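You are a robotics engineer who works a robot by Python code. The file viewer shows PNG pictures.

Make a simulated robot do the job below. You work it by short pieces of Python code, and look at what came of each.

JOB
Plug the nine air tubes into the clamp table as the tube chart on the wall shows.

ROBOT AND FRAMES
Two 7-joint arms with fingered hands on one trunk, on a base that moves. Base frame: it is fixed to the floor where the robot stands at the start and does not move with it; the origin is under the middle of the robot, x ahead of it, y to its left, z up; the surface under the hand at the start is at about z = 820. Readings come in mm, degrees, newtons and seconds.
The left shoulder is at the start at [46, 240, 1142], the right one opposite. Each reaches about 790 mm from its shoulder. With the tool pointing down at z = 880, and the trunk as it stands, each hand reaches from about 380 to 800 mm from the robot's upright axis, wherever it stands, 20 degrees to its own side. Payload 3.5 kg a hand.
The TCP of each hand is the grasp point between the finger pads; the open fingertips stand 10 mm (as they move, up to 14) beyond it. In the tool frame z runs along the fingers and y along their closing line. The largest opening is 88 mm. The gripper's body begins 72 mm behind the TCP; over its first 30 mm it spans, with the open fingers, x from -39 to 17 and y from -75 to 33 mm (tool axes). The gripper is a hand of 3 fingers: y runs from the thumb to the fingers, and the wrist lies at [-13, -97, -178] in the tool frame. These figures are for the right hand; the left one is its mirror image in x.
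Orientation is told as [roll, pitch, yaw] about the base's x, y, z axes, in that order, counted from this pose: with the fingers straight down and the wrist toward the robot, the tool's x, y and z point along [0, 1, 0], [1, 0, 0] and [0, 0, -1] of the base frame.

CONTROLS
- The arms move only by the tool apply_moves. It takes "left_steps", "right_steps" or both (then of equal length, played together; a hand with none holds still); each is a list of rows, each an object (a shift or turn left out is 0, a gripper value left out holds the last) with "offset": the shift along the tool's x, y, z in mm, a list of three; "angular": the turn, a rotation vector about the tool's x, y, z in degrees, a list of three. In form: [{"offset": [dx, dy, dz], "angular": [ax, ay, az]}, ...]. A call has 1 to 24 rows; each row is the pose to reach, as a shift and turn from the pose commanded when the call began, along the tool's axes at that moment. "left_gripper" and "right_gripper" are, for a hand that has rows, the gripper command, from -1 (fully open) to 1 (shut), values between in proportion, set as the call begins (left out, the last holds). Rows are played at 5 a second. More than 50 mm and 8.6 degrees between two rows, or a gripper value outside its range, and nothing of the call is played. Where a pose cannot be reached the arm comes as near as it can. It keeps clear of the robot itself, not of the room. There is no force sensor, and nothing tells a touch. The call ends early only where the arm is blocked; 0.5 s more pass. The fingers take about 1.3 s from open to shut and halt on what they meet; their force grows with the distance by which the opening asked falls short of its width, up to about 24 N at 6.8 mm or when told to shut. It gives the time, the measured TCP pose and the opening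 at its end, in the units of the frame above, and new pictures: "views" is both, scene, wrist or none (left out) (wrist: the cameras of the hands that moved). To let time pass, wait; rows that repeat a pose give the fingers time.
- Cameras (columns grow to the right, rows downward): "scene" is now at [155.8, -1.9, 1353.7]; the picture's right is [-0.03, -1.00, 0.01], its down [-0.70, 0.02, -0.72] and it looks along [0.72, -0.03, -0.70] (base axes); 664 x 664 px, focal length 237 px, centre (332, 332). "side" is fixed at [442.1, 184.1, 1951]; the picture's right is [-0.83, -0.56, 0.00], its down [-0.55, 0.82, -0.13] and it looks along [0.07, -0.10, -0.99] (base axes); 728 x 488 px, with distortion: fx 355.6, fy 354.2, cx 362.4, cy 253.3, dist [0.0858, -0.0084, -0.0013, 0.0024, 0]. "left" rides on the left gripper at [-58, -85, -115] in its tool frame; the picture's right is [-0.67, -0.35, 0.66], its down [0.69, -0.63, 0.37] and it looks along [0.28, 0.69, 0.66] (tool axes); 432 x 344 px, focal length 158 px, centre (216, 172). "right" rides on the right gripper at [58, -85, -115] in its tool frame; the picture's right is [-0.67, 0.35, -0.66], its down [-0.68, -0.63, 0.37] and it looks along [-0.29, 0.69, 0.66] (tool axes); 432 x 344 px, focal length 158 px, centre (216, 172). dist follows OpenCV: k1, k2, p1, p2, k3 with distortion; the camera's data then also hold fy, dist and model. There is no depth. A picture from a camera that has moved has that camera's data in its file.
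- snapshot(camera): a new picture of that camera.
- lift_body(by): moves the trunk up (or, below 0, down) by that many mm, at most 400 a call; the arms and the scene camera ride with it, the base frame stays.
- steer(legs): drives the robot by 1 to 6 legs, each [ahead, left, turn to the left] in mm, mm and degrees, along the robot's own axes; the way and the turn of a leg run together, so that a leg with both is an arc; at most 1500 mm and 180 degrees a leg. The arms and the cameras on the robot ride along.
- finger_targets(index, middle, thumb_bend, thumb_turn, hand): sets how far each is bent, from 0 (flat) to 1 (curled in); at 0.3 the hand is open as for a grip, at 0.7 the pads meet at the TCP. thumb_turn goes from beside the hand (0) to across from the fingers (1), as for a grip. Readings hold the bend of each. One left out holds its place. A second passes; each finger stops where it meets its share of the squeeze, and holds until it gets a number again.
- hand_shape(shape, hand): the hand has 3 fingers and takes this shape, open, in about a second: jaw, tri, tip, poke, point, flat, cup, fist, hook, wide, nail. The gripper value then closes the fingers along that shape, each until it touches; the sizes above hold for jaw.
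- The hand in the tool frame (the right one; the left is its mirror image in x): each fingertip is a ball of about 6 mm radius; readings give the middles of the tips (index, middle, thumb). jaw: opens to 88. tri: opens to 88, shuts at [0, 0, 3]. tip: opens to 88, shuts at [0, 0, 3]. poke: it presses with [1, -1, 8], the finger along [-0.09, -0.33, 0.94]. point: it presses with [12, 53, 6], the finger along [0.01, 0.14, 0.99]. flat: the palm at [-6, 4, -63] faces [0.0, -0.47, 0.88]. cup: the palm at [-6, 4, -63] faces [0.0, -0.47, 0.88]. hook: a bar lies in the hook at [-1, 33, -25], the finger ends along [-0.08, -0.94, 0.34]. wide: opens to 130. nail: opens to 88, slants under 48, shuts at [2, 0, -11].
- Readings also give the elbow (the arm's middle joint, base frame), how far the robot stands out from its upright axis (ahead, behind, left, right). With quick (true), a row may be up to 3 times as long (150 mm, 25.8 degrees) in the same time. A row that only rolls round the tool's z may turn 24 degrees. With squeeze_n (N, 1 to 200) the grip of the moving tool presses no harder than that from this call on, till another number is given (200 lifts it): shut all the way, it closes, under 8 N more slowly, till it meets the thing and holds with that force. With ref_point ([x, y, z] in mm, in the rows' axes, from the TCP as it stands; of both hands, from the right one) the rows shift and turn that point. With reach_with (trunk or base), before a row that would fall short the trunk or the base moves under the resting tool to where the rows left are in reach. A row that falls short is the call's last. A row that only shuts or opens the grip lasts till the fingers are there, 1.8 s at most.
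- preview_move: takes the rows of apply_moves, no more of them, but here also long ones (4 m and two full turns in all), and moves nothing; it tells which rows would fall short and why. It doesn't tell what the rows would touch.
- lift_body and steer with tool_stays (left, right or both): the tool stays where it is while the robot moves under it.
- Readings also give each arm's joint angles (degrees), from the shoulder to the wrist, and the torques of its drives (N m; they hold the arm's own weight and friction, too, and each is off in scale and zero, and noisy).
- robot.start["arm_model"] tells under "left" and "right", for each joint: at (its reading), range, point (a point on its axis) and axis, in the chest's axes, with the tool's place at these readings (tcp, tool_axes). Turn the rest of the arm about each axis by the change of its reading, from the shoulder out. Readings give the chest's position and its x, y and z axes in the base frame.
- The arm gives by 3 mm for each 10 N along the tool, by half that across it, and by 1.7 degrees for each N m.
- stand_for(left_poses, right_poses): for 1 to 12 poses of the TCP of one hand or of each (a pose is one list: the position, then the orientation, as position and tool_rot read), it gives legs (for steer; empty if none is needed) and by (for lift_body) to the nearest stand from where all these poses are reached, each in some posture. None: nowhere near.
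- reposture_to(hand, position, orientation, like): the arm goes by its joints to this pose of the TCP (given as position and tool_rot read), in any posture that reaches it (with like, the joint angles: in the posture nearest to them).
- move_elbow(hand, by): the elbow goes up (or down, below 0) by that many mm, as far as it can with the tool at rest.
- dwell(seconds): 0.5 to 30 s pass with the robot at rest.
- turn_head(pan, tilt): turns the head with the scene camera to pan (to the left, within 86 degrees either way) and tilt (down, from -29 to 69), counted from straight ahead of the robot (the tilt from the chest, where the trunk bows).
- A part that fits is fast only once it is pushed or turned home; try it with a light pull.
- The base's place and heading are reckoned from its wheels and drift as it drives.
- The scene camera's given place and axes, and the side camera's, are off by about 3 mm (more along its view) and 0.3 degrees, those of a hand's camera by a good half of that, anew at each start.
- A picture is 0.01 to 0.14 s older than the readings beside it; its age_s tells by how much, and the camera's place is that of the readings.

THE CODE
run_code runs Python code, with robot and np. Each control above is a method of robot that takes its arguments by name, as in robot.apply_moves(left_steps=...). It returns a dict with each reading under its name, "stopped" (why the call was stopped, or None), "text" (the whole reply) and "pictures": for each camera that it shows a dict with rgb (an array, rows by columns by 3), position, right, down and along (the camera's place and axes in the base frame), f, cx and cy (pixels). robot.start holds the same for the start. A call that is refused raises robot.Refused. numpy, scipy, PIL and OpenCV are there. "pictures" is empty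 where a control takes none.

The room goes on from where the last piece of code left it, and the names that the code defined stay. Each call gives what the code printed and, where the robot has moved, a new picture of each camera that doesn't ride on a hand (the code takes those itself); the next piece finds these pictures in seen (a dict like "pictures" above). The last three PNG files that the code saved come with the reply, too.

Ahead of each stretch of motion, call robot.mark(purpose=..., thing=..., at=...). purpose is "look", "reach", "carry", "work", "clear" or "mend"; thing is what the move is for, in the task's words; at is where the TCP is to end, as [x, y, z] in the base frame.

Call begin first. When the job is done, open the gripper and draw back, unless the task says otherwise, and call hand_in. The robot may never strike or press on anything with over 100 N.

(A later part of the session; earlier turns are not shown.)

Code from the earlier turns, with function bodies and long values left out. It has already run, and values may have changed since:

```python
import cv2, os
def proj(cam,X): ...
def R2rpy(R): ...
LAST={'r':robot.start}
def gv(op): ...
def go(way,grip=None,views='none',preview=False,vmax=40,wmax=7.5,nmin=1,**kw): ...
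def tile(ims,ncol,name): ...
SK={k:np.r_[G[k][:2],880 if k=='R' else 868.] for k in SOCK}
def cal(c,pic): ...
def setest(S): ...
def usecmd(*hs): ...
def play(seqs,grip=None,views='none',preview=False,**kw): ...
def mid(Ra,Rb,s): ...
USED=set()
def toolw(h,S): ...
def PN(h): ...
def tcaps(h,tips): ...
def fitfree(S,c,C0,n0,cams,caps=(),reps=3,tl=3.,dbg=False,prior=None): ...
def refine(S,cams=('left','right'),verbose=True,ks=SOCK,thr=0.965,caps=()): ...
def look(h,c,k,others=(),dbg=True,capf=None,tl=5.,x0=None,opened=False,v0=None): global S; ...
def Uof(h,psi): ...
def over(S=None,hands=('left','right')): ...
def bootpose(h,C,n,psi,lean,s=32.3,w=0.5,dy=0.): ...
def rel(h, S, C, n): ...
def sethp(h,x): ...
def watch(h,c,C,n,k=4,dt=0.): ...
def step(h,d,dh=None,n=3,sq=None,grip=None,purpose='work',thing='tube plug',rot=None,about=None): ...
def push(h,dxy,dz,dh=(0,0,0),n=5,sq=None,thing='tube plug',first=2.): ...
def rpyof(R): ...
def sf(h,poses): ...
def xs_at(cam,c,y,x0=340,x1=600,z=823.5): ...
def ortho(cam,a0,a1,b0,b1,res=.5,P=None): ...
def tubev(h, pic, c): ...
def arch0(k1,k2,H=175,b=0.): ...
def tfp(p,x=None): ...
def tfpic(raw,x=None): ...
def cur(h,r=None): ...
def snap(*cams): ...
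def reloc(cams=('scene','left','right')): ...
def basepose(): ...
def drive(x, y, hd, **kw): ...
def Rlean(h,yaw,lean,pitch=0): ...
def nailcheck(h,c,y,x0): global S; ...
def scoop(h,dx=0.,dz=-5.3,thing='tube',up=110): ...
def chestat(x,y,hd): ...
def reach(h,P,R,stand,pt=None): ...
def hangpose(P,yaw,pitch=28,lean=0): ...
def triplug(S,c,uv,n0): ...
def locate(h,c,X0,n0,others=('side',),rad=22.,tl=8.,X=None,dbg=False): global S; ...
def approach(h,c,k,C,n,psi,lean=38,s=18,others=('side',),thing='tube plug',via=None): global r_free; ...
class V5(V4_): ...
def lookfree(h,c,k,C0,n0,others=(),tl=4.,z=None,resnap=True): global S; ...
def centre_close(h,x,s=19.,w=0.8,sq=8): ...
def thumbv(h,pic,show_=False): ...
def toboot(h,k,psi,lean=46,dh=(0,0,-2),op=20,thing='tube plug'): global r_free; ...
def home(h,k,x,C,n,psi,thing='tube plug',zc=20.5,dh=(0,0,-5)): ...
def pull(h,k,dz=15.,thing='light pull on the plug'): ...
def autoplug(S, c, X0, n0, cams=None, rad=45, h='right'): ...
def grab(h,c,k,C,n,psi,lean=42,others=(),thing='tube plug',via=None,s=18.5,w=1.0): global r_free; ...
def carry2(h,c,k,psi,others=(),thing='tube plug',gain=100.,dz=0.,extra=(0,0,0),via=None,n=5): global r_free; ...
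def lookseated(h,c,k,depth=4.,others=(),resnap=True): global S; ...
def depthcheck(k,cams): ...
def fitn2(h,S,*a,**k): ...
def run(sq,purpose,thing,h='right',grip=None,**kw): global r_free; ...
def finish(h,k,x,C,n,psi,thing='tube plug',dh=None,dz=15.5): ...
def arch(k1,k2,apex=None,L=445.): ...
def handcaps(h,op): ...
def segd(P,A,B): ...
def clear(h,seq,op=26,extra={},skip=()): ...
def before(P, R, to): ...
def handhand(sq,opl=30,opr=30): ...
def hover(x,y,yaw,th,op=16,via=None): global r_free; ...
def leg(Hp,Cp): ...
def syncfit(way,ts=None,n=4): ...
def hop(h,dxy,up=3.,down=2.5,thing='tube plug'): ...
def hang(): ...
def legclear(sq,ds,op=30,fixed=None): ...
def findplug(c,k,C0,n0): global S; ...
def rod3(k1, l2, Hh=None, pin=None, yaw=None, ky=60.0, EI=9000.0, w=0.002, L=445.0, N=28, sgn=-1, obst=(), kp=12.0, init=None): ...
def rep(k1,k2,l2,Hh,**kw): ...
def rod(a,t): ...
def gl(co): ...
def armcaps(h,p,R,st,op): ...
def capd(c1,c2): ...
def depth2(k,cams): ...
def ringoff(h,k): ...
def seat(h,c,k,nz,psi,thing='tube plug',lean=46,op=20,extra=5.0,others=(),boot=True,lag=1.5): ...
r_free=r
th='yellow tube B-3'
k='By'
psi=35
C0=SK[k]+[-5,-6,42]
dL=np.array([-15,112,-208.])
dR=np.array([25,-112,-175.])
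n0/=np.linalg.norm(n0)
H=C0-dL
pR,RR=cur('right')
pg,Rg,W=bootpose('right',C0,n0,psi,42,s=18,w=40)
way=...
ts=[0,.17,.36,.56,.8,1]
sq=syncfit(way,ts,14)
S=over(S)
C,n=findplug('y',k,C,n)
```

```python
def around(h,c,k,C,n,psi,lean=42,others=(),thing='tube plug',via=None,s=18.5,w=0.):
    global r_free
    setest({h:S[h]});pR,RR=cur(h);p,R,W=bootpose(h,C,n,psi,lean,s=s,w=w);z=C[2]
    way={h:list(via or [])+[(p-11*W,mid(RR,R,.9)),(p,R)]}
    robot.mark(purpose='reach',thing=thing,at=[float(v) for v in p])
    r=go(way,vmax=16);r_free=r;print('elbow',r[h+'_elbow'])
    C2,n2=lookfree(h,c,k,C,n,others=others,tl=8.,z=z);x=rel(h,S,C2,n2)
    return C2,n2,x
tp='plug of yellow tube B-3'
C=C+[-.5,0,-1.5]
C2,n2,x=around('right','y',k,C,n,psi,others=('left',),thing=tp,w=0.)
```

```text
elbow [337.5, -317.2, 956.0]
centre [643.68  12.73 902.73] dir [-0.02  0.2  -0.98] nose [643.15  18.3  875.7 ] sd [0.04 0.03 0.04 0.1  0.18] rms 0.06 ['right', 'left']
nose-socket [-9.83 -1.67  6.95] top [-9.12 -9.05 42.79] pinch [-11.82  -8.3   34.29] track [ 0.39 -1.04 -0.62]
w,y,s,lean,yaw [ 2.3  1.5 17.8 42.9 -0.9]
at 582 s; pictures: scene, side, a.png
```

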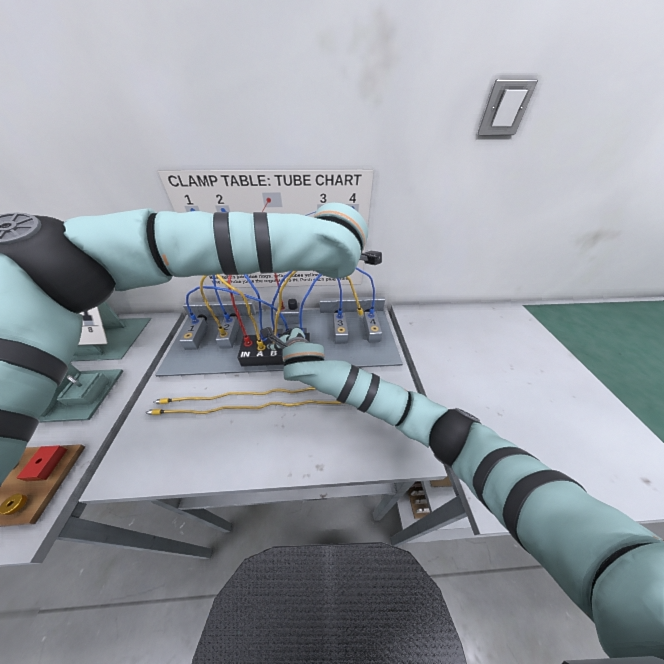

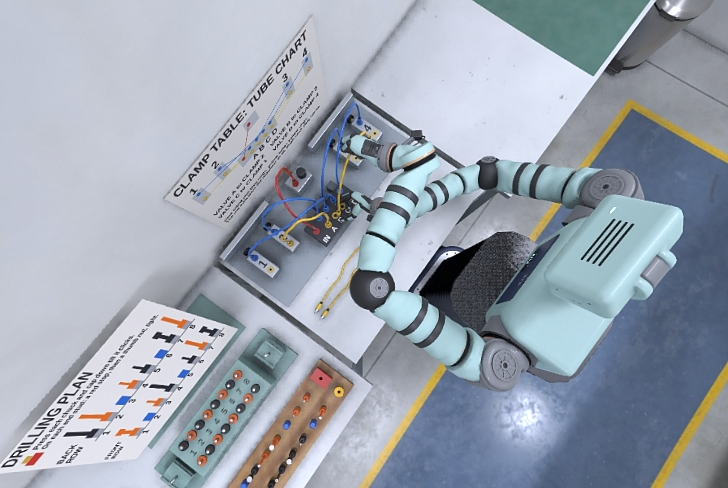

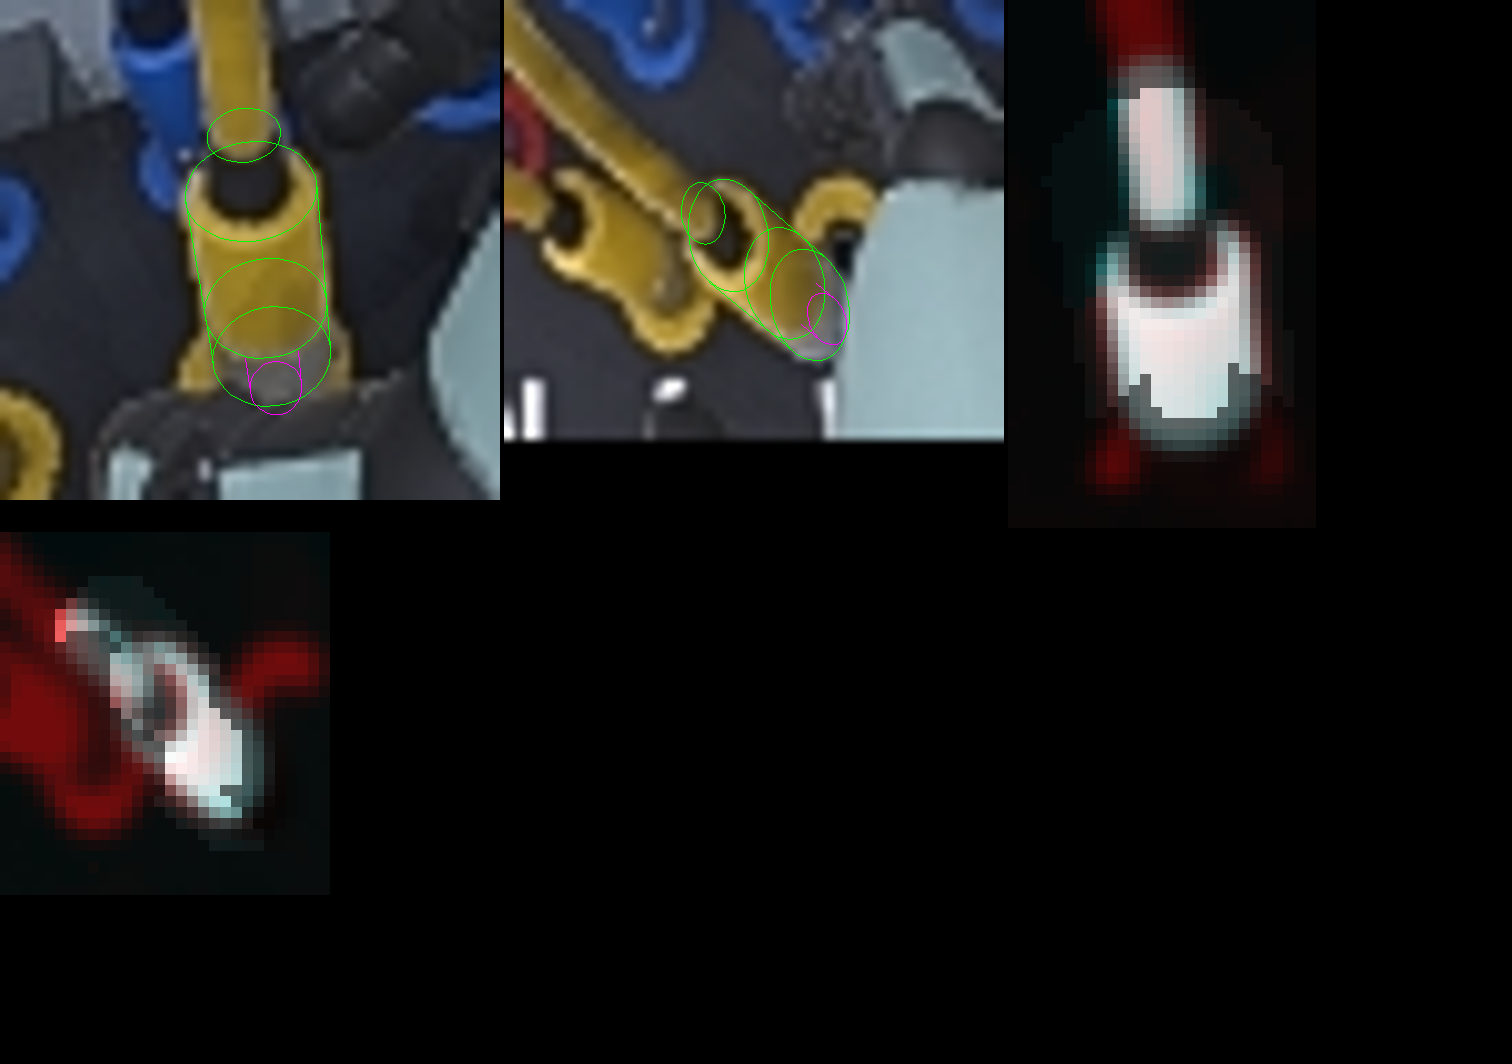

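```python
def shut(h,c,k,x,others=(),s=18.5,w=0.):
    centre_close(h,x,s=s,w=w,sq=8)
    return look(h,c,k,others=others,x0=(w,-1,s,x[3],x[4]),tl=8.)
nz=shut('right','y',k,x,others=('left',))
```

```text
closed 583.7 6.8 19.6 [[0.8, 6.9, 3.7], [-7.7, -2.8, -43.4], [0.0, -12.6, 2.4]]
right rings ['1y', '3y', '4y'] chart 9 e [-0.09  0.59  1.23  0.03 -0.01  0.11] rms 0.03
left rings ['3y', 'Dy'] chart 11 e [-0.71 -0.5   0.04 -0.05 -0.05  0.09] rms 0.02
track [ 0.33 -0.41 -0.93] rot err [-0.06 -0.29  0.05] thumb v 212.02
right w,y,s,lean,yaw [-0.02 -1.46 16.77 44.02 -0.86] sd [0.05 0.04 0.08 0.15 0.19] rms 0.066 ['left'] | nose [642.22  19.82 877.36] tilt [-0.46 12.47]
nose - socket [-10.75  -0.14   8.61] top [-10.46  -8.11  44.33]
at 584 s; pictures: scene, side, a.png
```

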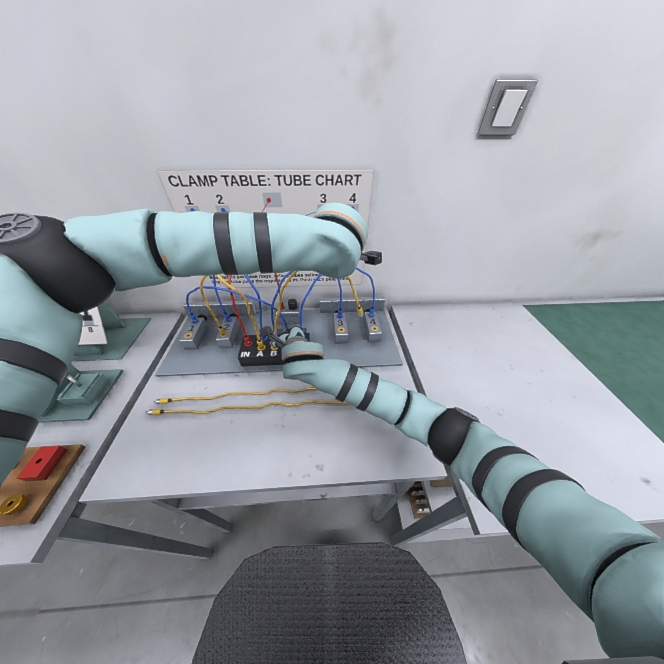

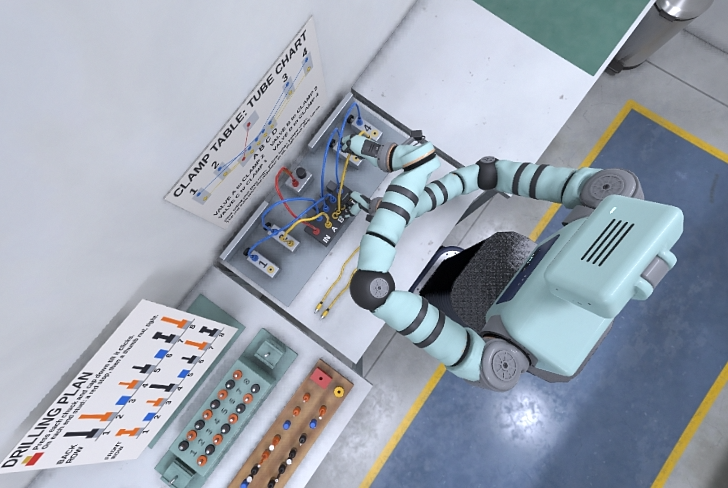

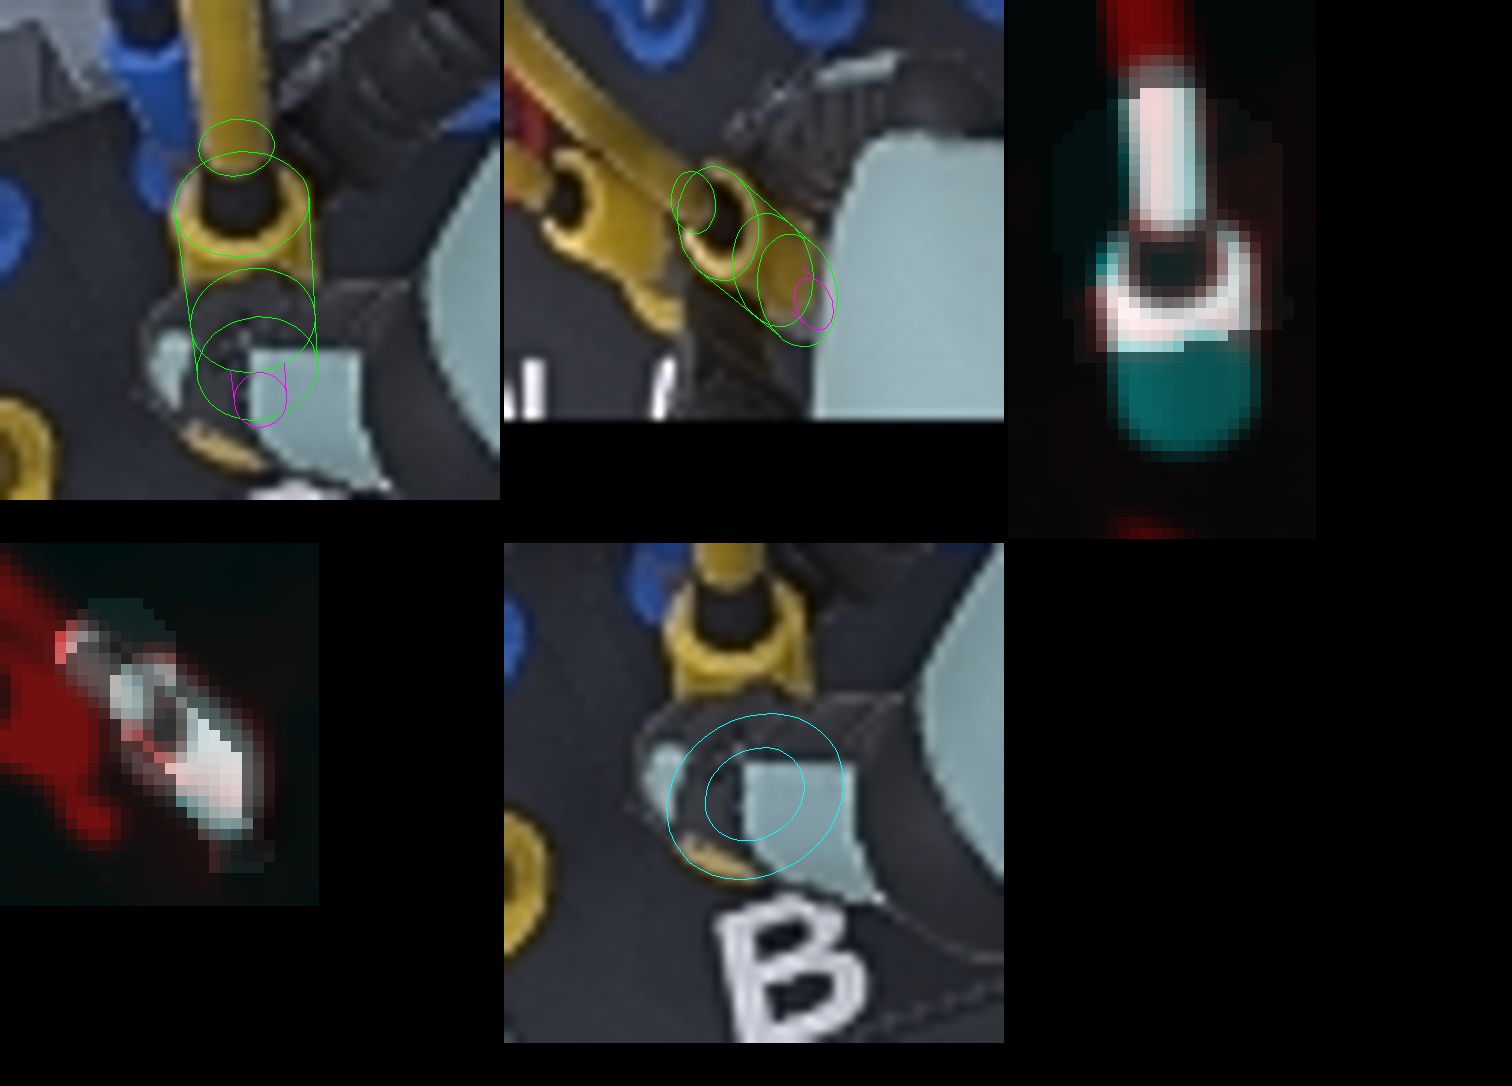

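```python
nz=carry2('right','y',k,psi,others=('left',),thing=tp,gain=100,dz=3)
```

```text
plug shift [10.5  6.2 -4.9] hanger [ 9.7 27.9 -1.9]
t 586.1 stopped None chest [65.4, -79.1, 1142.7]
left [678.4, -66.3, 1107.4] [-0.4, -28.0, 14.4] open 0.7 tips [[-3.4, 5.5, -9.8], [6.6, -1.2, -48.2], [-1.7, -10.8, -11.0]] elb [427.3, 179.0, 1235.1] q [108.4, 38.7, -80.7, 92.8, 76.2, -111.9, 132.2]
right [653.8, 17.2, 900.2] [46.1, -1.0, -33.9] open 3.2 tips [[0.8, 6.9, 3.7], [-7.1, -2.0, -48.7], [1.0, -13.6, 2.7]] elb [353.0, -290.7, 975.0] q [63.7, 5.4, -51.9, 77.2, 23.2, -82.2, 142.5]
gap 20.5
right rings ['4y'] chart 10 e [ 0.11 -0.05 -0.07  0.04  0.    0.04] rms 0.02
left rings [] chart 14 e [-1.74 -0.    0.26 -0.   -0.04  0.05] rms 0.05
track [ 1.01 -0.45 -0.58] rot err [ 0.03 -0.19  0.01] thumb v 212.07
right w,y,s,lean,yaw [-0.12 -1.71 16.5  44.76 -1.98] sd [0.05 0.05 0.07 0.14 0.13] rms 0.071 ['left'] | nose [653.42  20.38 871.91] tilt [-0.32  1.26]
nose - socket [0.44 0.41 3.16] top [ 0.64 -0.4  39.75]
at 586 s; pictures: scene, side, a.png
```

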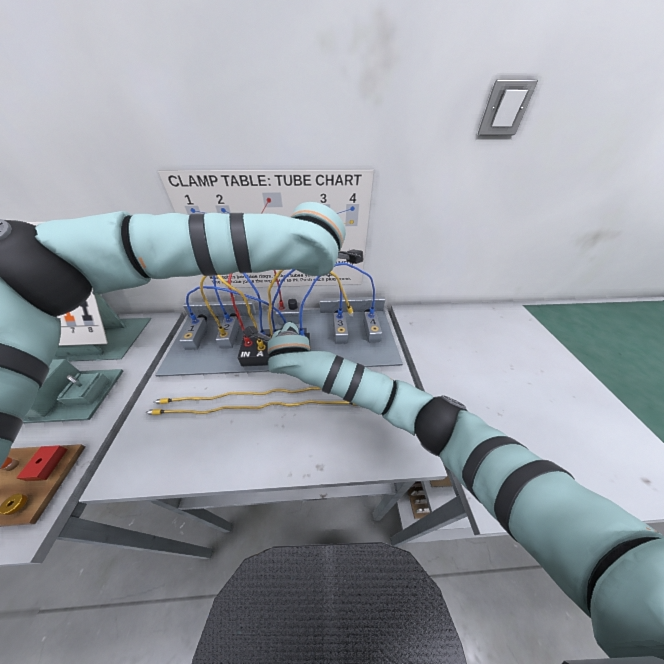

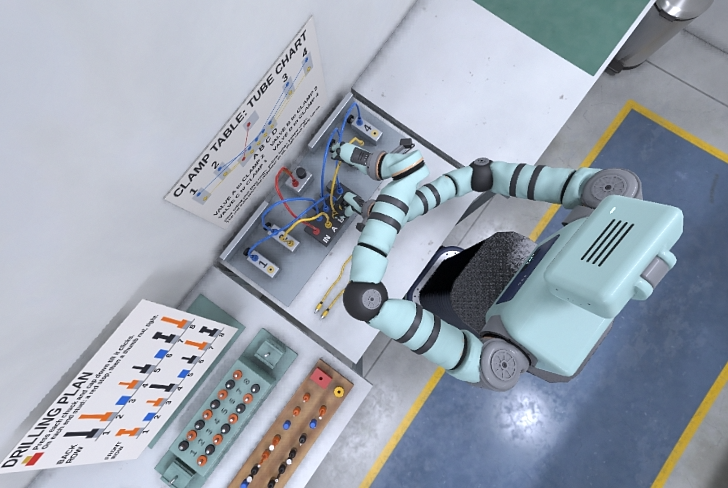

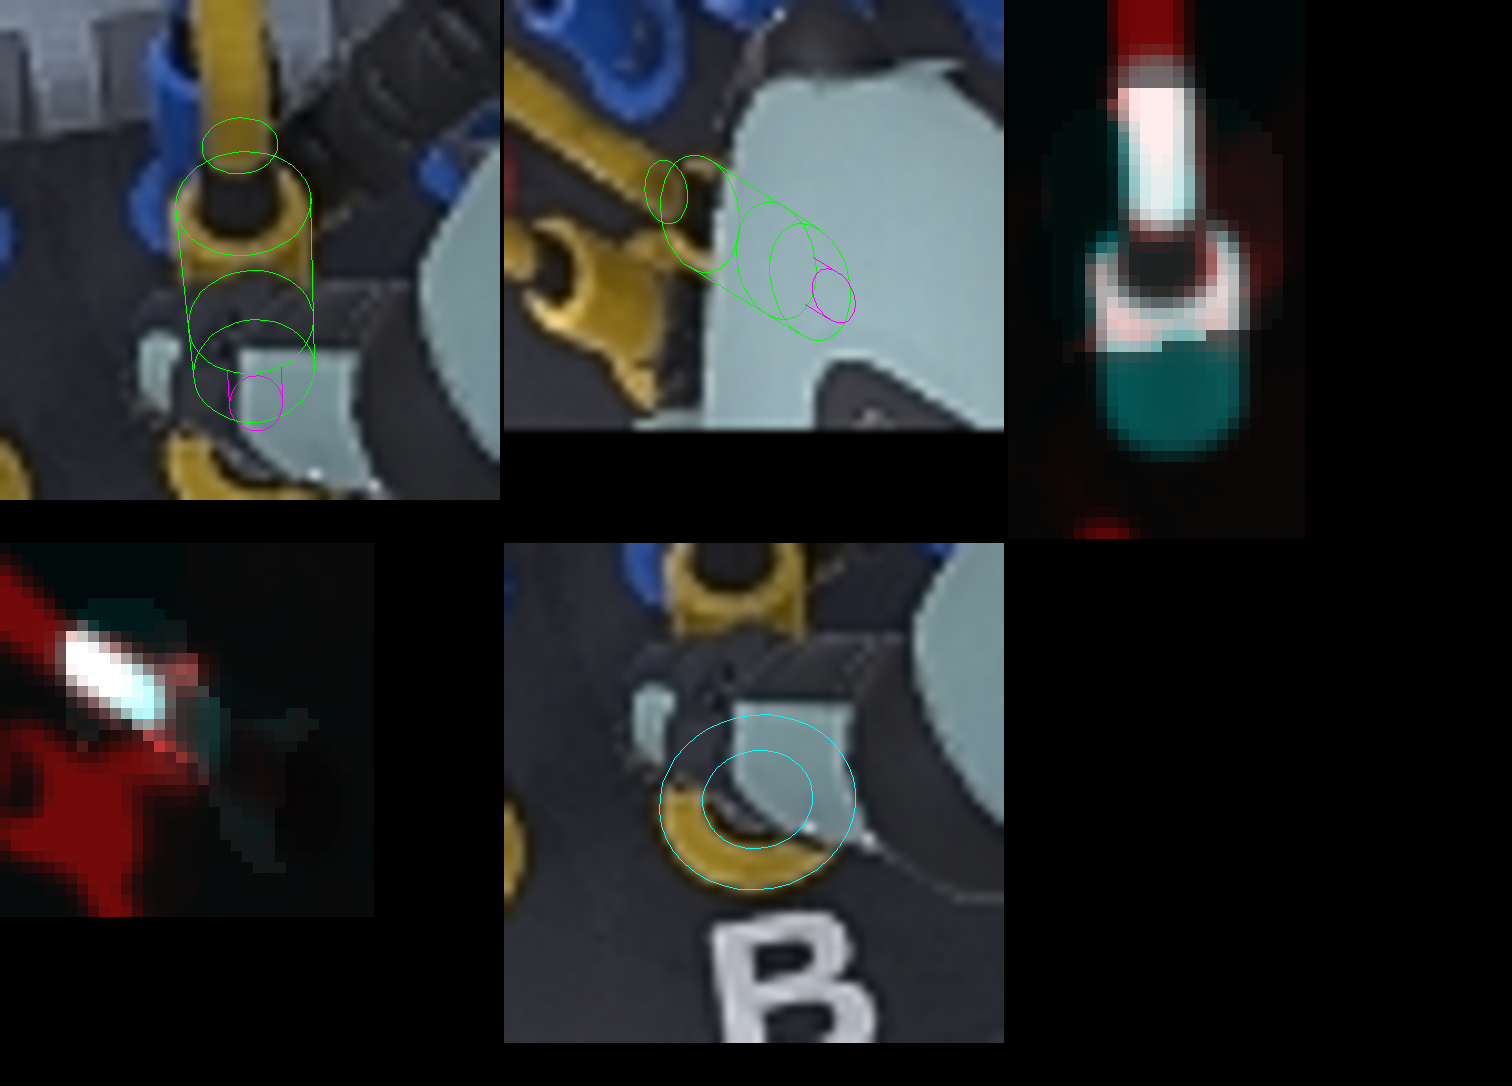

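```python
ok=seat('right','y',k,nz,psi,thing=tp)
if ok: C,n,x=lookseated('right','y',k)
```

```text
t 587.6 F [-0.1  0.1  6.2] gap 20.3
right rings ['4y'] chart 12 e [-0.91 -0.44  0.73  0.06 -0.03 -0.02] rms 0.03
track [ 0.21 -0.64  1.01] rot err [ 0.08 -0.28  0.05] thumb v 212.25
right w,y,s,lean,yaw [ 0.06 -1.77 17.51 46.38 -2.24] sd [0.05 0.05 0.12 0.16 0.31] rms 0.069 [] | nose [652.6   20.72 864.36] tilt [0.46 2.81]
nose - socket [-0.38  0.75 -4.39] top [-0.67 -1.04 32.16]
start tilt -0.5
centre [653.08  19.53 892.3 ] dir [-0.01  0.02 -1.  ] nose [652.92  19.95 864.7 ] sd [0.09 0.04 0.16 0.1  0.19] rms 0.066 ['right']
nose-socket [-0.1 -0.  -4. ] boot [ 0.2 -0.7 38.5] pinch [ 0.7 -1.1 38.3] track [ 1.1 -0.6 -0.7]
w,y,s,lean,yaw [ 0.1 -0.7 32.  46.4 -1. ]
at 589 s; pictures: scene, side, a.png
```

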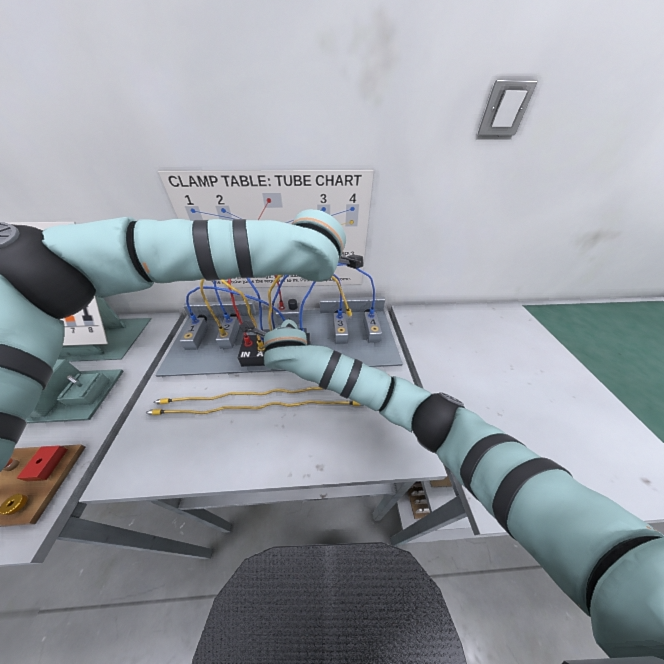

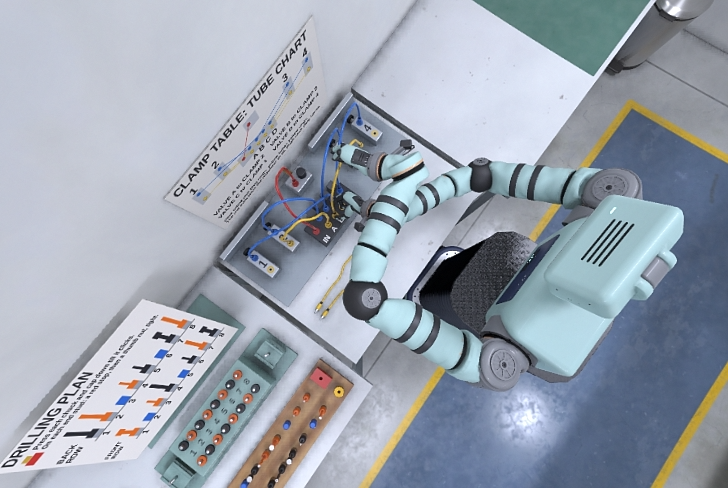

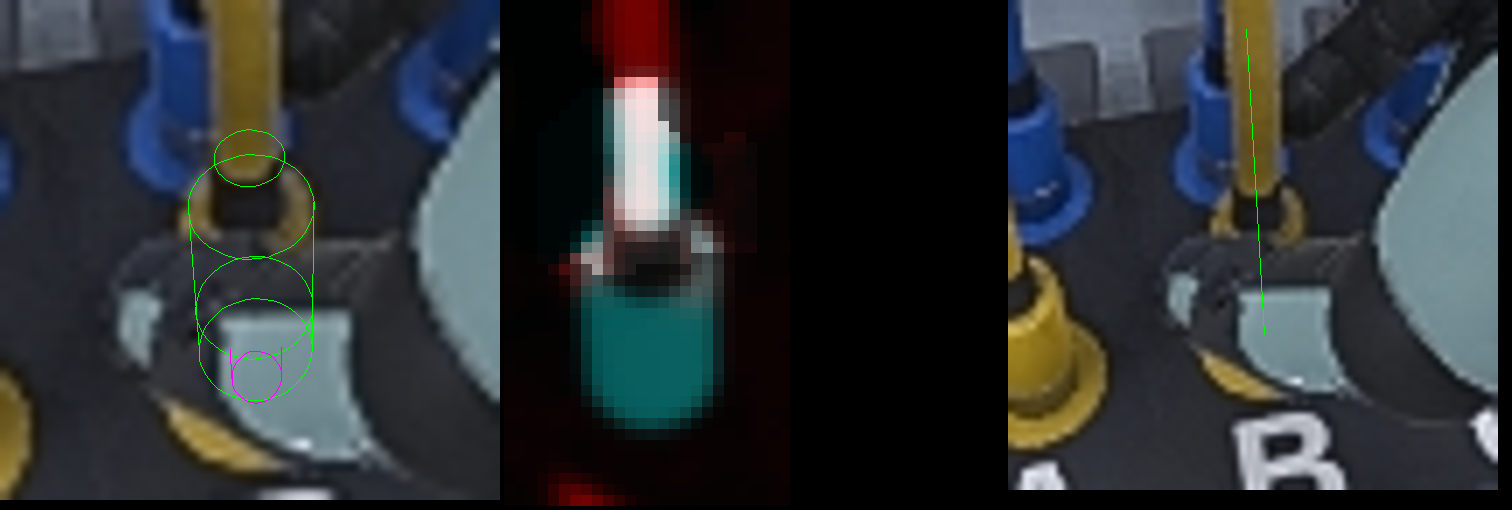

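```python
ok=finish('right',k,x,C,n,psi,thing=tp)
print(ok)
```

```text
closed 590.6 0.0 15.9 [[5.7, 6.2, 3.8], [-7.1, -2.4, -44.7], [2.1, -9.2, 2.7]]
t 593.4 None pos [649.3, 16.9, 898.5] cmd [650.5  18.6 892.1] F [ 1.3 -1.6 20.1] gap 14.1 [[0.7, 6.3, 3.5], [-6.7, -2.1, -49.2], [0.9, -7.7, 1.9]]
pinch [-1.4 -1.4 28.8] thumb v 208.9 F [ 0.6 -2.  20. ] gap 14.1
t 594.5 None pos [651.4, 19.5, 902.3] cmd [650.3  18.4 907.6] F [  2.2   0.6 -10.3] gap 14.0 [[0.7, 6.3, 3.5], [-6.7, -2.1, -49.2], [-0.3, -7.6, 2.5]]
pinch [-0.3 -0.2 32.8] thumb v 209.4 F [  2.2   0.6 -10.3] gap 14.0
True
at 595 s; pictures: scene, side, a.png
```

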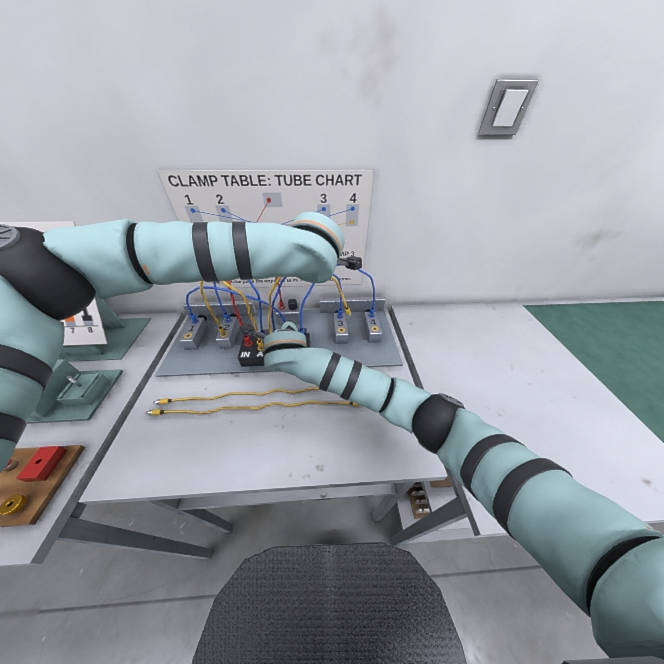

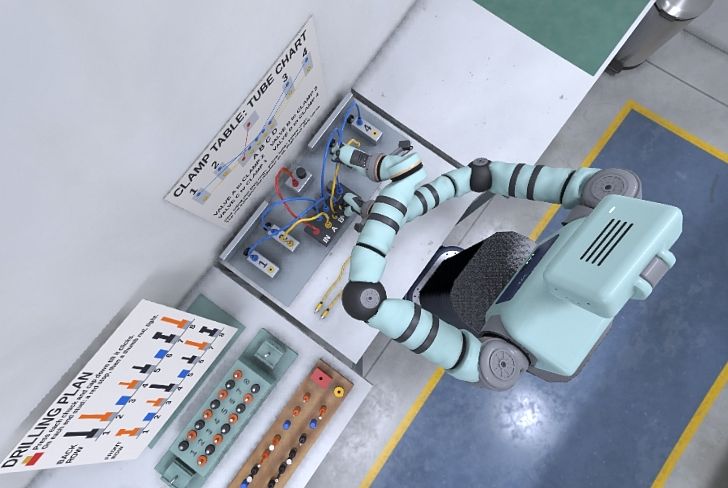

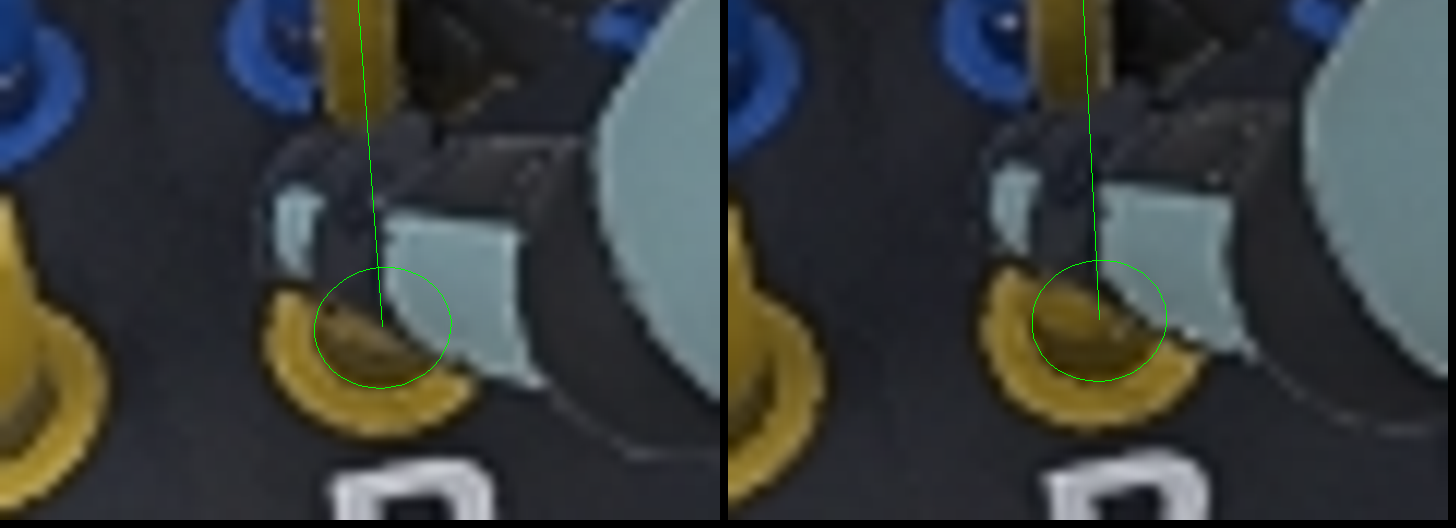

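```python
USED.add('By')
S=snap('scene','side','left','right');refine(S,['left','right','scene'],verbose=False)
Hn=hang();print('hanger',Hn.round(1))
Cf,nf=autoplug(S,'y',Hn+[25,-112,-175],[0.03,-.2,-.98],cams=['scene','right','side'])
if Cf is not None: print('free plug from hanger',(Cf-Hn).round(1),'from 3y',(Cf-SK['3y']).round(1))
for l2 in (200,205):
    a=rod3('By',l2,Hn,yaw=14,kp=3000,ky=3000);print(l2,(a['C']-Hn).round(1),a['n'].round(2))
for Hh in ([680,-70,1085],[680,-76,1082],[680,-82,1080]):
    rep('By','3y',205,Hh,yaw=14,kp=3000,ky=3000)
```

```text
hanger [ 673.5  -68.  1105.4]
tri [ 709.  -186.7  936.3] [1.5 1.4 0.8] ['scene', 'right', 'side']
centre [ 708.37 -186.34  937.38] dir [ 0.11 -0.32 -0.94] nose [ 711.38 -195.12  911.38] sd [0.05 0.08 0.05 0.18 0.15] rms 0.053 ['scene', 'right', 'side']
free plug from hanger [  34.8 -118.4 -168.1] from 3y [  4.  -16.4  68.6]
200 [  28.9 -115.9 -166.2] [ 0.1 -0.3 -1. ]
205 [  28.9 -115.6 -172. ] [ 0.1 -0.2 -1. ]
By > 3y l2 205 H [ 680.  -70. 1085.] free: plug-socket [  5. -17.  46.] n [0.06, -0.25] | pinned tilt [  4. -15.] Fp [ 0.4 -1.6 -5.4] FH [-0.7  2.8  5.6]
By > 3y l2 205 H [ 680.  -76. 1082.] free: plug-socket [  5. -23.  43.] n [0.06, -0.25] | pinned tilt [  3. -10.] Fp [ 0.1 -0.5 -2.5] FH [-0.4  1.7  2.8]
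By > 3y l2 205 H [ 680.  -82. 1080.] free: plug-socket [  5. -29.  41.] n [0.06, -0.25] | pinned tilt [ 2. -6.] Fp [ 0.  -0.  -1.2] FH [-0.3  1.2  1.6]
at 595 s; pictures: a.png
```

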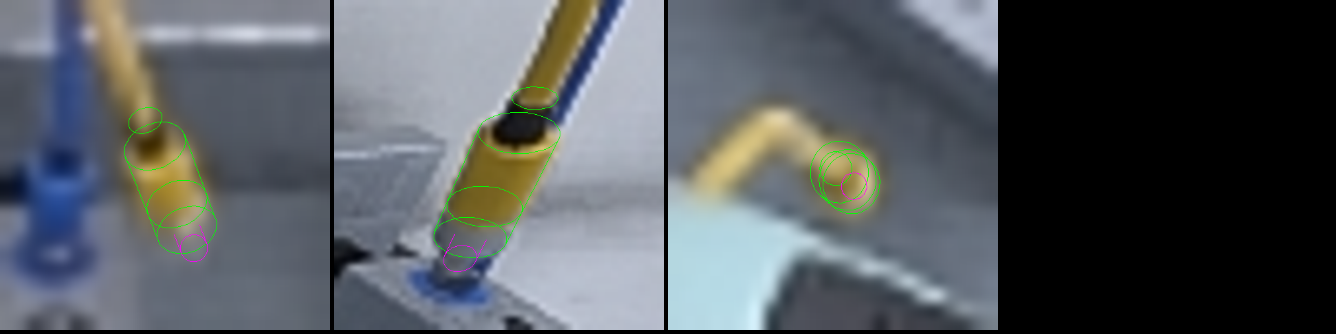

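```python
for Hh in ([678,-84,1078],[678,-88,1076],[676,-90,1074],[676,-94,1072]):
    rep('By','3y',202,Hh,yaw=14,kp=3000,ky=3000)
usecmd('left','right')
k='3y';psi=35
H=np.array([675,-84,1083.]);C0=H+(Cf-Hn);n0=nf.copy();print(C0-SK[k])
pR,RR=cur('right');U=Uof('right',35)
pg,Rg,W=bootpose('right',C0,n0,psi,42,s=18,w=36);print(pg,W,R2rpy(Rg))
pL,RL=cur('left');pH,RH=hangpose(H,14,28)
way={'left':[(pL,RL),(pL+(pH-pL)*.3,RL),(pL+(pH-pL)*.8,RH),(pH,RH)],
     'right':[(pR-22*U+[0,0,8],RR),(np.array([625,-70,935.]),mid(RR,Rg,.3)),(np.array([655,-215,935.]),mid(RR,Rg,.85)),(pg,Rg)]}
ts=[0,.16,.4,.78,1]
sq=syncfit(way,ts,9);sq={h:[cur(h)]*1+sq[h] for h in sq};print(len(sq['left']))
print(play(sq,preview=True)['text'][:300])
ex={'yB':leg(H,SK['By']+[0,0,26]),'yB2':leg(H,C0+[0,0,26]),'yBplug':SK['By']+np.array([[0,0,z] for z in (0,10,20,30,40,60)])}
clear('left',sq['left'],6);clear('right',sq['right'],34,extra=ex);handhand(sq,4,34)
for i in range(len(sq['left'])): print(i,(sq['left'][i][0]+sq['left'][i][1]@PN('left')).round(0),sq['right'][i][0].round(0))
```

```text
By > 3y l2 202 H [ 678.  -84. 1078.] free: plug-socket [  3. -31.  42.] n [0.07, -0.26] | pinned tilt [ 3. -6.] Fp [ 0.1 -0.1 -1.4] FH [-0.4  1.3  1.6]
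By > 3y l2 202 H [ 678.  -88. 1076.] free: plug-socket [  3. -35.  40.] n [0.07, -0.26] | pinned tilt [ 2. -2.] Fp [ 0.   0.2 -0.6] FH [-0.3  1.1  0.8]
By > 3y l2 202 H [ 676.  -90. 1074.] free: plug-socket [  1. -37.  38.] n [0.07, -0.26] | pinned tilt [3. 0.] Fp [-0.   0.3 -0.2] FH [-0.3  1.   0.4]
By > 3y l2 202 H [ 676.  -94. 1072.] free: plug-socket [  1. -41.  36.] n [0.07, -0.26] | pinned tilt [2. 4.] Fp [-0.1  0.4  0.2] FH [-0.2  0.9 -0. ]
[  5.4 -32.4  46.2]
[ 686.3 -231.   924.8] [ 0.6  0.8 -0.2] [ 36.6 -16.1 -35. ]
12
every row is in reach
left fingertips at the last pose, as now bent (base frame): [[680.0, -83.0, 1085.0], [654.0, -79.0, 1116.0], [667.0, -85.0, 1079.0]]
right fingertips at the last pose, as now bent (base frame): [[694.0, -232.0, 922.0], [657.0, -253.0, 956.0], [681.0, -226.0, 919.0]]
left clearance (mm,row,part) {'R': (110.2, 0.3, 2), 'Ab': (138.5, 0.3, 0), 'Ay': (129.3, 0.3, 0), 'Bb': (23.7, 12, 2), 'Cb': (112.1, 12, 0), 'Db': (31.4, 12, 2)}
right clearance (mm,row,part) {'R': (63.9, 0.3, 0), 'Ab': (40.8, 0.3, 2), 'Ay': (19.8, 0.3, 0), 'Bb': (9.5, 0.3, 2), 'Cb': (4.5, 0.3, 4), 'Db': (20.3, 3.3, 4), 'yB': (12.3, 2, 2), 'yB2': (29.6, 10.3, 2), 'yBplug': (11.8, 2, 2)}
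hand-hand (58.9, 6, 8, 9)
0 [ 672.  -70. 1106.] [650.  18. 908.]
1 [ 672.  -70. 1106.] [645.  14. 910.]
2 [ 672.  -70. 1106.] [637.  -0. 916.]
3 [ 672.  -71. 1104.] [630. -25. 926.]
4 [ 673.  -73. 1100.] [625. -59. 934.]
5 [ 673.  -75. 1097.] [627. -97. 935.]
6 [ 674.  -77. 1094.] [ 633. -144.  935.]
7 [ 674.  -79. 1091.] [ 643. -188.  935.]
8 [ 674.  -81. 1088.] [ 655. -214.  935.]
9 [ 675.  -83. 1085.] [ 667. -225.  932.]
10 [ 675.  -84. 1084.] [ 680. -230.  927.]
11 [ 675.  -84. 1083.] [ 686. -231.  925.]
at 595 s; pictures: scene, side
```

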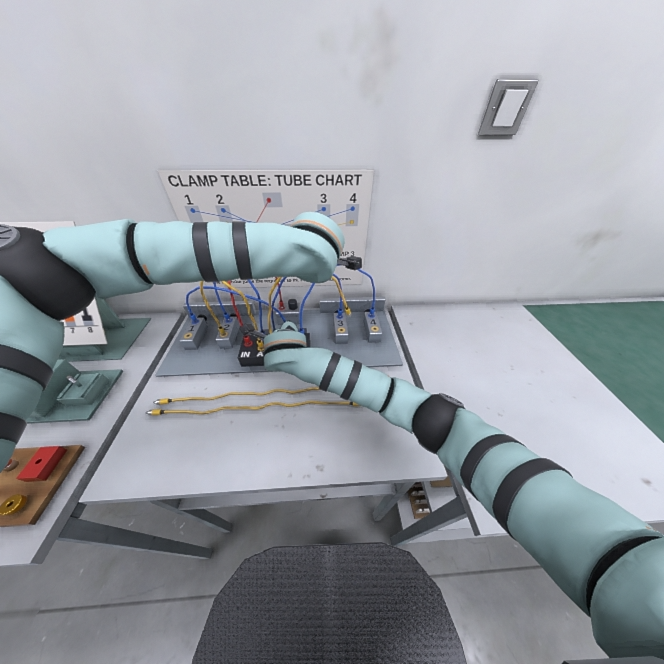

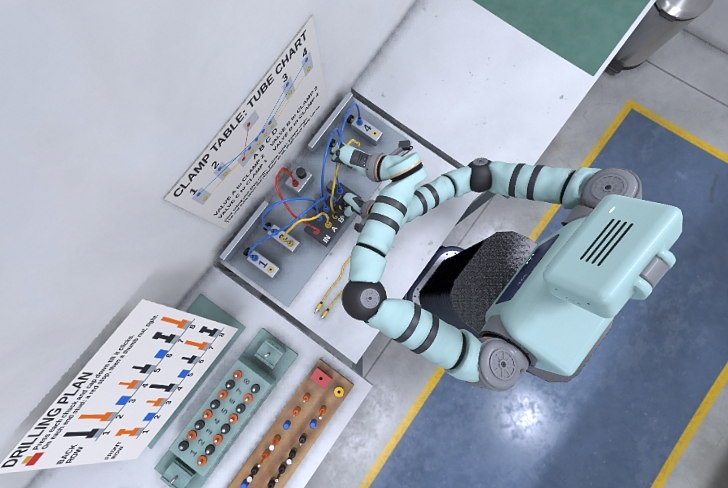

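```python
usecmd('left','right')
H=np.array([675.5,-88,1081.]);C0=H+(Cf-Hn)
pg,Rg,W=bootpose('right',C0,n0,psi,42,s=18,w=34)
pH,RH=hangpose(H,14,28)
way={'left':[(pL,RL),(pL+(pH-pL)*.3,RL),(pL+(pH-pL)*.8,RH),(pH,RH)],
     'right':[(pR-22*U+[0,0,8],RR),(np.array([625,-70,935.]),mid(RR,Rg,.3)),(np.array([657,-215,935.]),mid(RR,Rg,.85)),(pg,Rg)]}
sq=syncfit(way,ts,9);sq={h:[cur(h)]*1+sq[h] for h in sq}
clear('right',sq['right'],30,extra=ex)
r=run(sq,'reach',tp,h='right',grip={'right':gv(30)})
C,n=findplug('y',k,C0,n0)
C,n=findplug('y',k,C,n)
```

```text
right clearance (mm,row,part) {'R': (64.0, 0.3, 0), 'Ab': (40.4, 0.3, 2), 'Ay': (19.6, 0.3, 0), 'Bb': (10.4, 0.3, 2), 'Cb': (5.7, 0.3, 4), 'Db': (22.2, 3.3, 4), 'yB': (10.5, 2, 2), 'yB2': (29.5, 9.7, 2), 'yBplug': (9.8, 2, 2)}
t 598.6 stopped None chest [64.7, -79.4, 1142.5]
left [680.1, -84.4, 1071.5] [-0.3, -27.9, 14.3] open 0.6 tips [[-3.4, 5.5, -9.8], [6.7, -1.8, -49.2], [-1.7, -10.8, -11.0]] elb [432.1, 162.9, 1213.5] q [105.8, 34.4, -82.5, 90.4, 72.8, -111.3, 134.8]
right [689.7, -233.2, 920.0] [36.5, -16.0, -34.5] open 32.8 tips [[0.2, 20.5, 3.1], [-6.9, -2.5, -40.4], [0.0, -21.3, 2.4]] elb [320.6, -463.6, 995.3] q [55.1, 38.8, -46.5, 97.2, 27.2, -76.5, 125.3]
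left gap 16.4
tri [ 707.4 -204.5  906.1] [2.5 2.2 0.3] ['side', 'left', 'right']
centre [ 707.02 -203.12  910.66] dir [ 0.13 -0.28 -0.95] nose [ 710.56 -210.75  884.37] sd [0.13 0.03 0.12 0.07 0.18] rms 0.049 ['side', 'right']
plug - socket [  2.6 -33.2  41.9] from hanger [  32.3 -114.7 -170.3]
w,y,s,lean,yaw [34.4 -6.4 19.1 44.6 -0.7]
tri [ 705.8 -203.8  906.5] [0.7 1.1 0.4] ['side', 'left', 'right']
centre [ 706.73 -202.97  910.78] dir [ 0.13 -0.28 -0.95] nose [ 710.25 -210.57  884.48] sd [0.13 0.03 0.13 0.07 0.18] rms 0.05 ['side', 'right']
plug - socket [  2.3 -33.   42. ] from hanger [  32.1 -114.6 -170.2]
w,y,s,lean,yaw [34.3 -6.5 19.  44.6 -0.7]
at 599 s; pictures: scene, side, a.png
```

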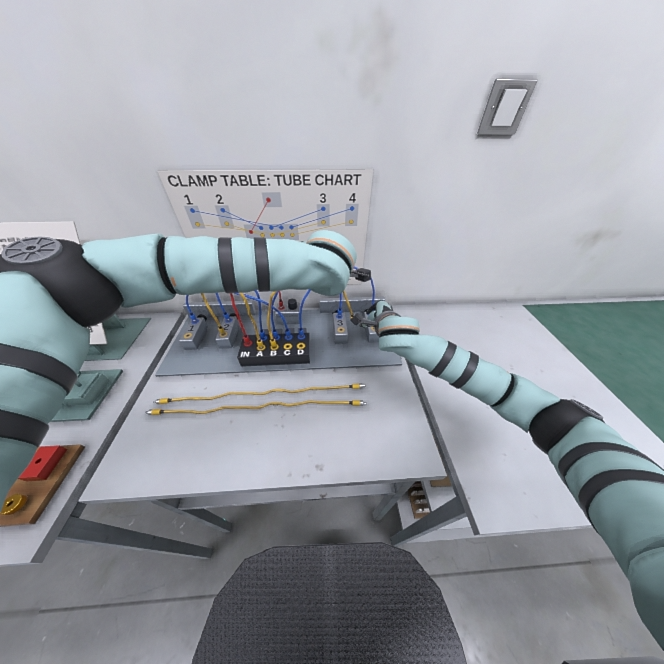

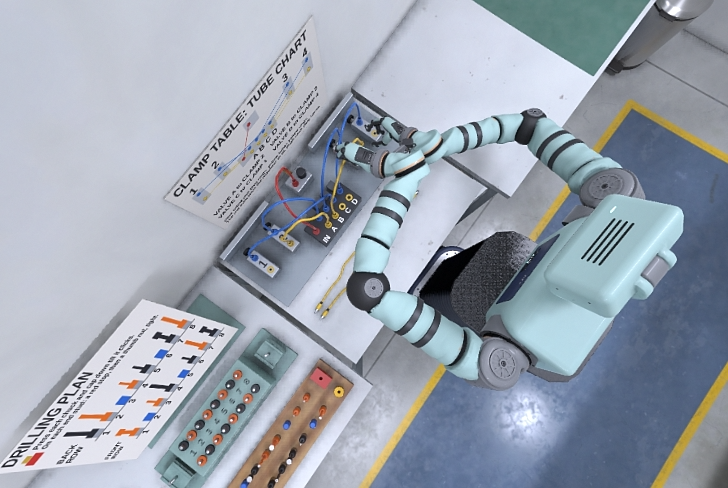

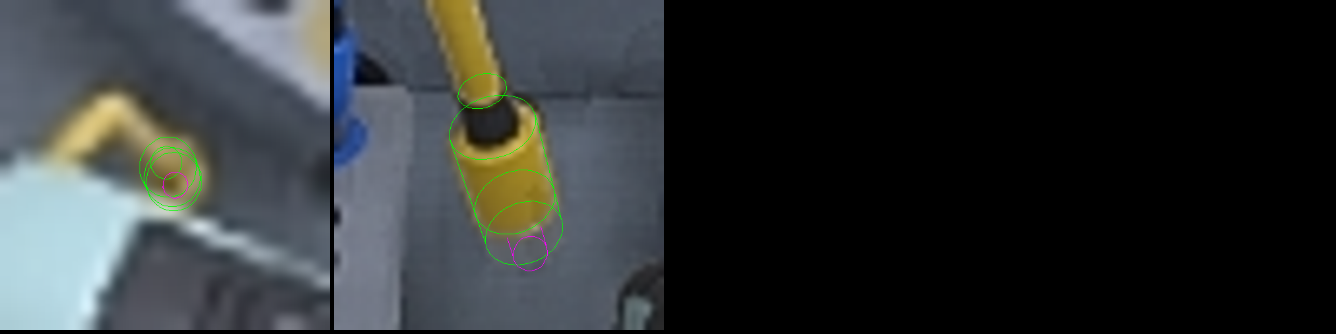

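```python
p_,R_=toolw('right',S);caps=[(p_+R_@A,p_+R_@B,rr) for A,B,rr in tcaps('right',LAST['r']['right_fingertips'])]
print(proj(cal('left',S['left']),C))
C1,n1,ims=fitfree(S,'y',C,n,['right','left'],caps,tl=8);i0=[cv2.resize(i,(330,330)) for i in ims];tile(i0,4,'c.png')
if np.linalg.norm(C1-C)<4: C=(C+C1)/2
C2,n2,x=around('right','y',k,C,n,psi,others=('left',),thing=tp,w=0.)
```

```text
[[429. 219.]]
centre [ 706.02 -202.8   911.51] dir [ 0.14 -0.27 -0.95] nose [ 709.93 -210.35  885.25] sd [0.17 0.03 0.15 0.07 0.18] rms 0.047 ['right']
elbow [331.8, -437.6, 991.6]
centre [ 704.69 -203.68  911.12] dir [ 0.09 -0.29 -0.95] nose [ 707.31 -211.79  884.86] sd [0.1  0.03 0.04 0.08 0.32] rms 0.053 ['right']
nose-socket [  2.9  -41.85  16.11] top [ -0.57 -31.1   50.93] pinch [  1.46 -31.96  43.74] track [-0.37  0.65  0.19]
w,y,s,lean,yaw [-1.9 -0.3 19.  39.8 -1. ]
at 600 s; pictures: scene, side, c.png, a.png
```

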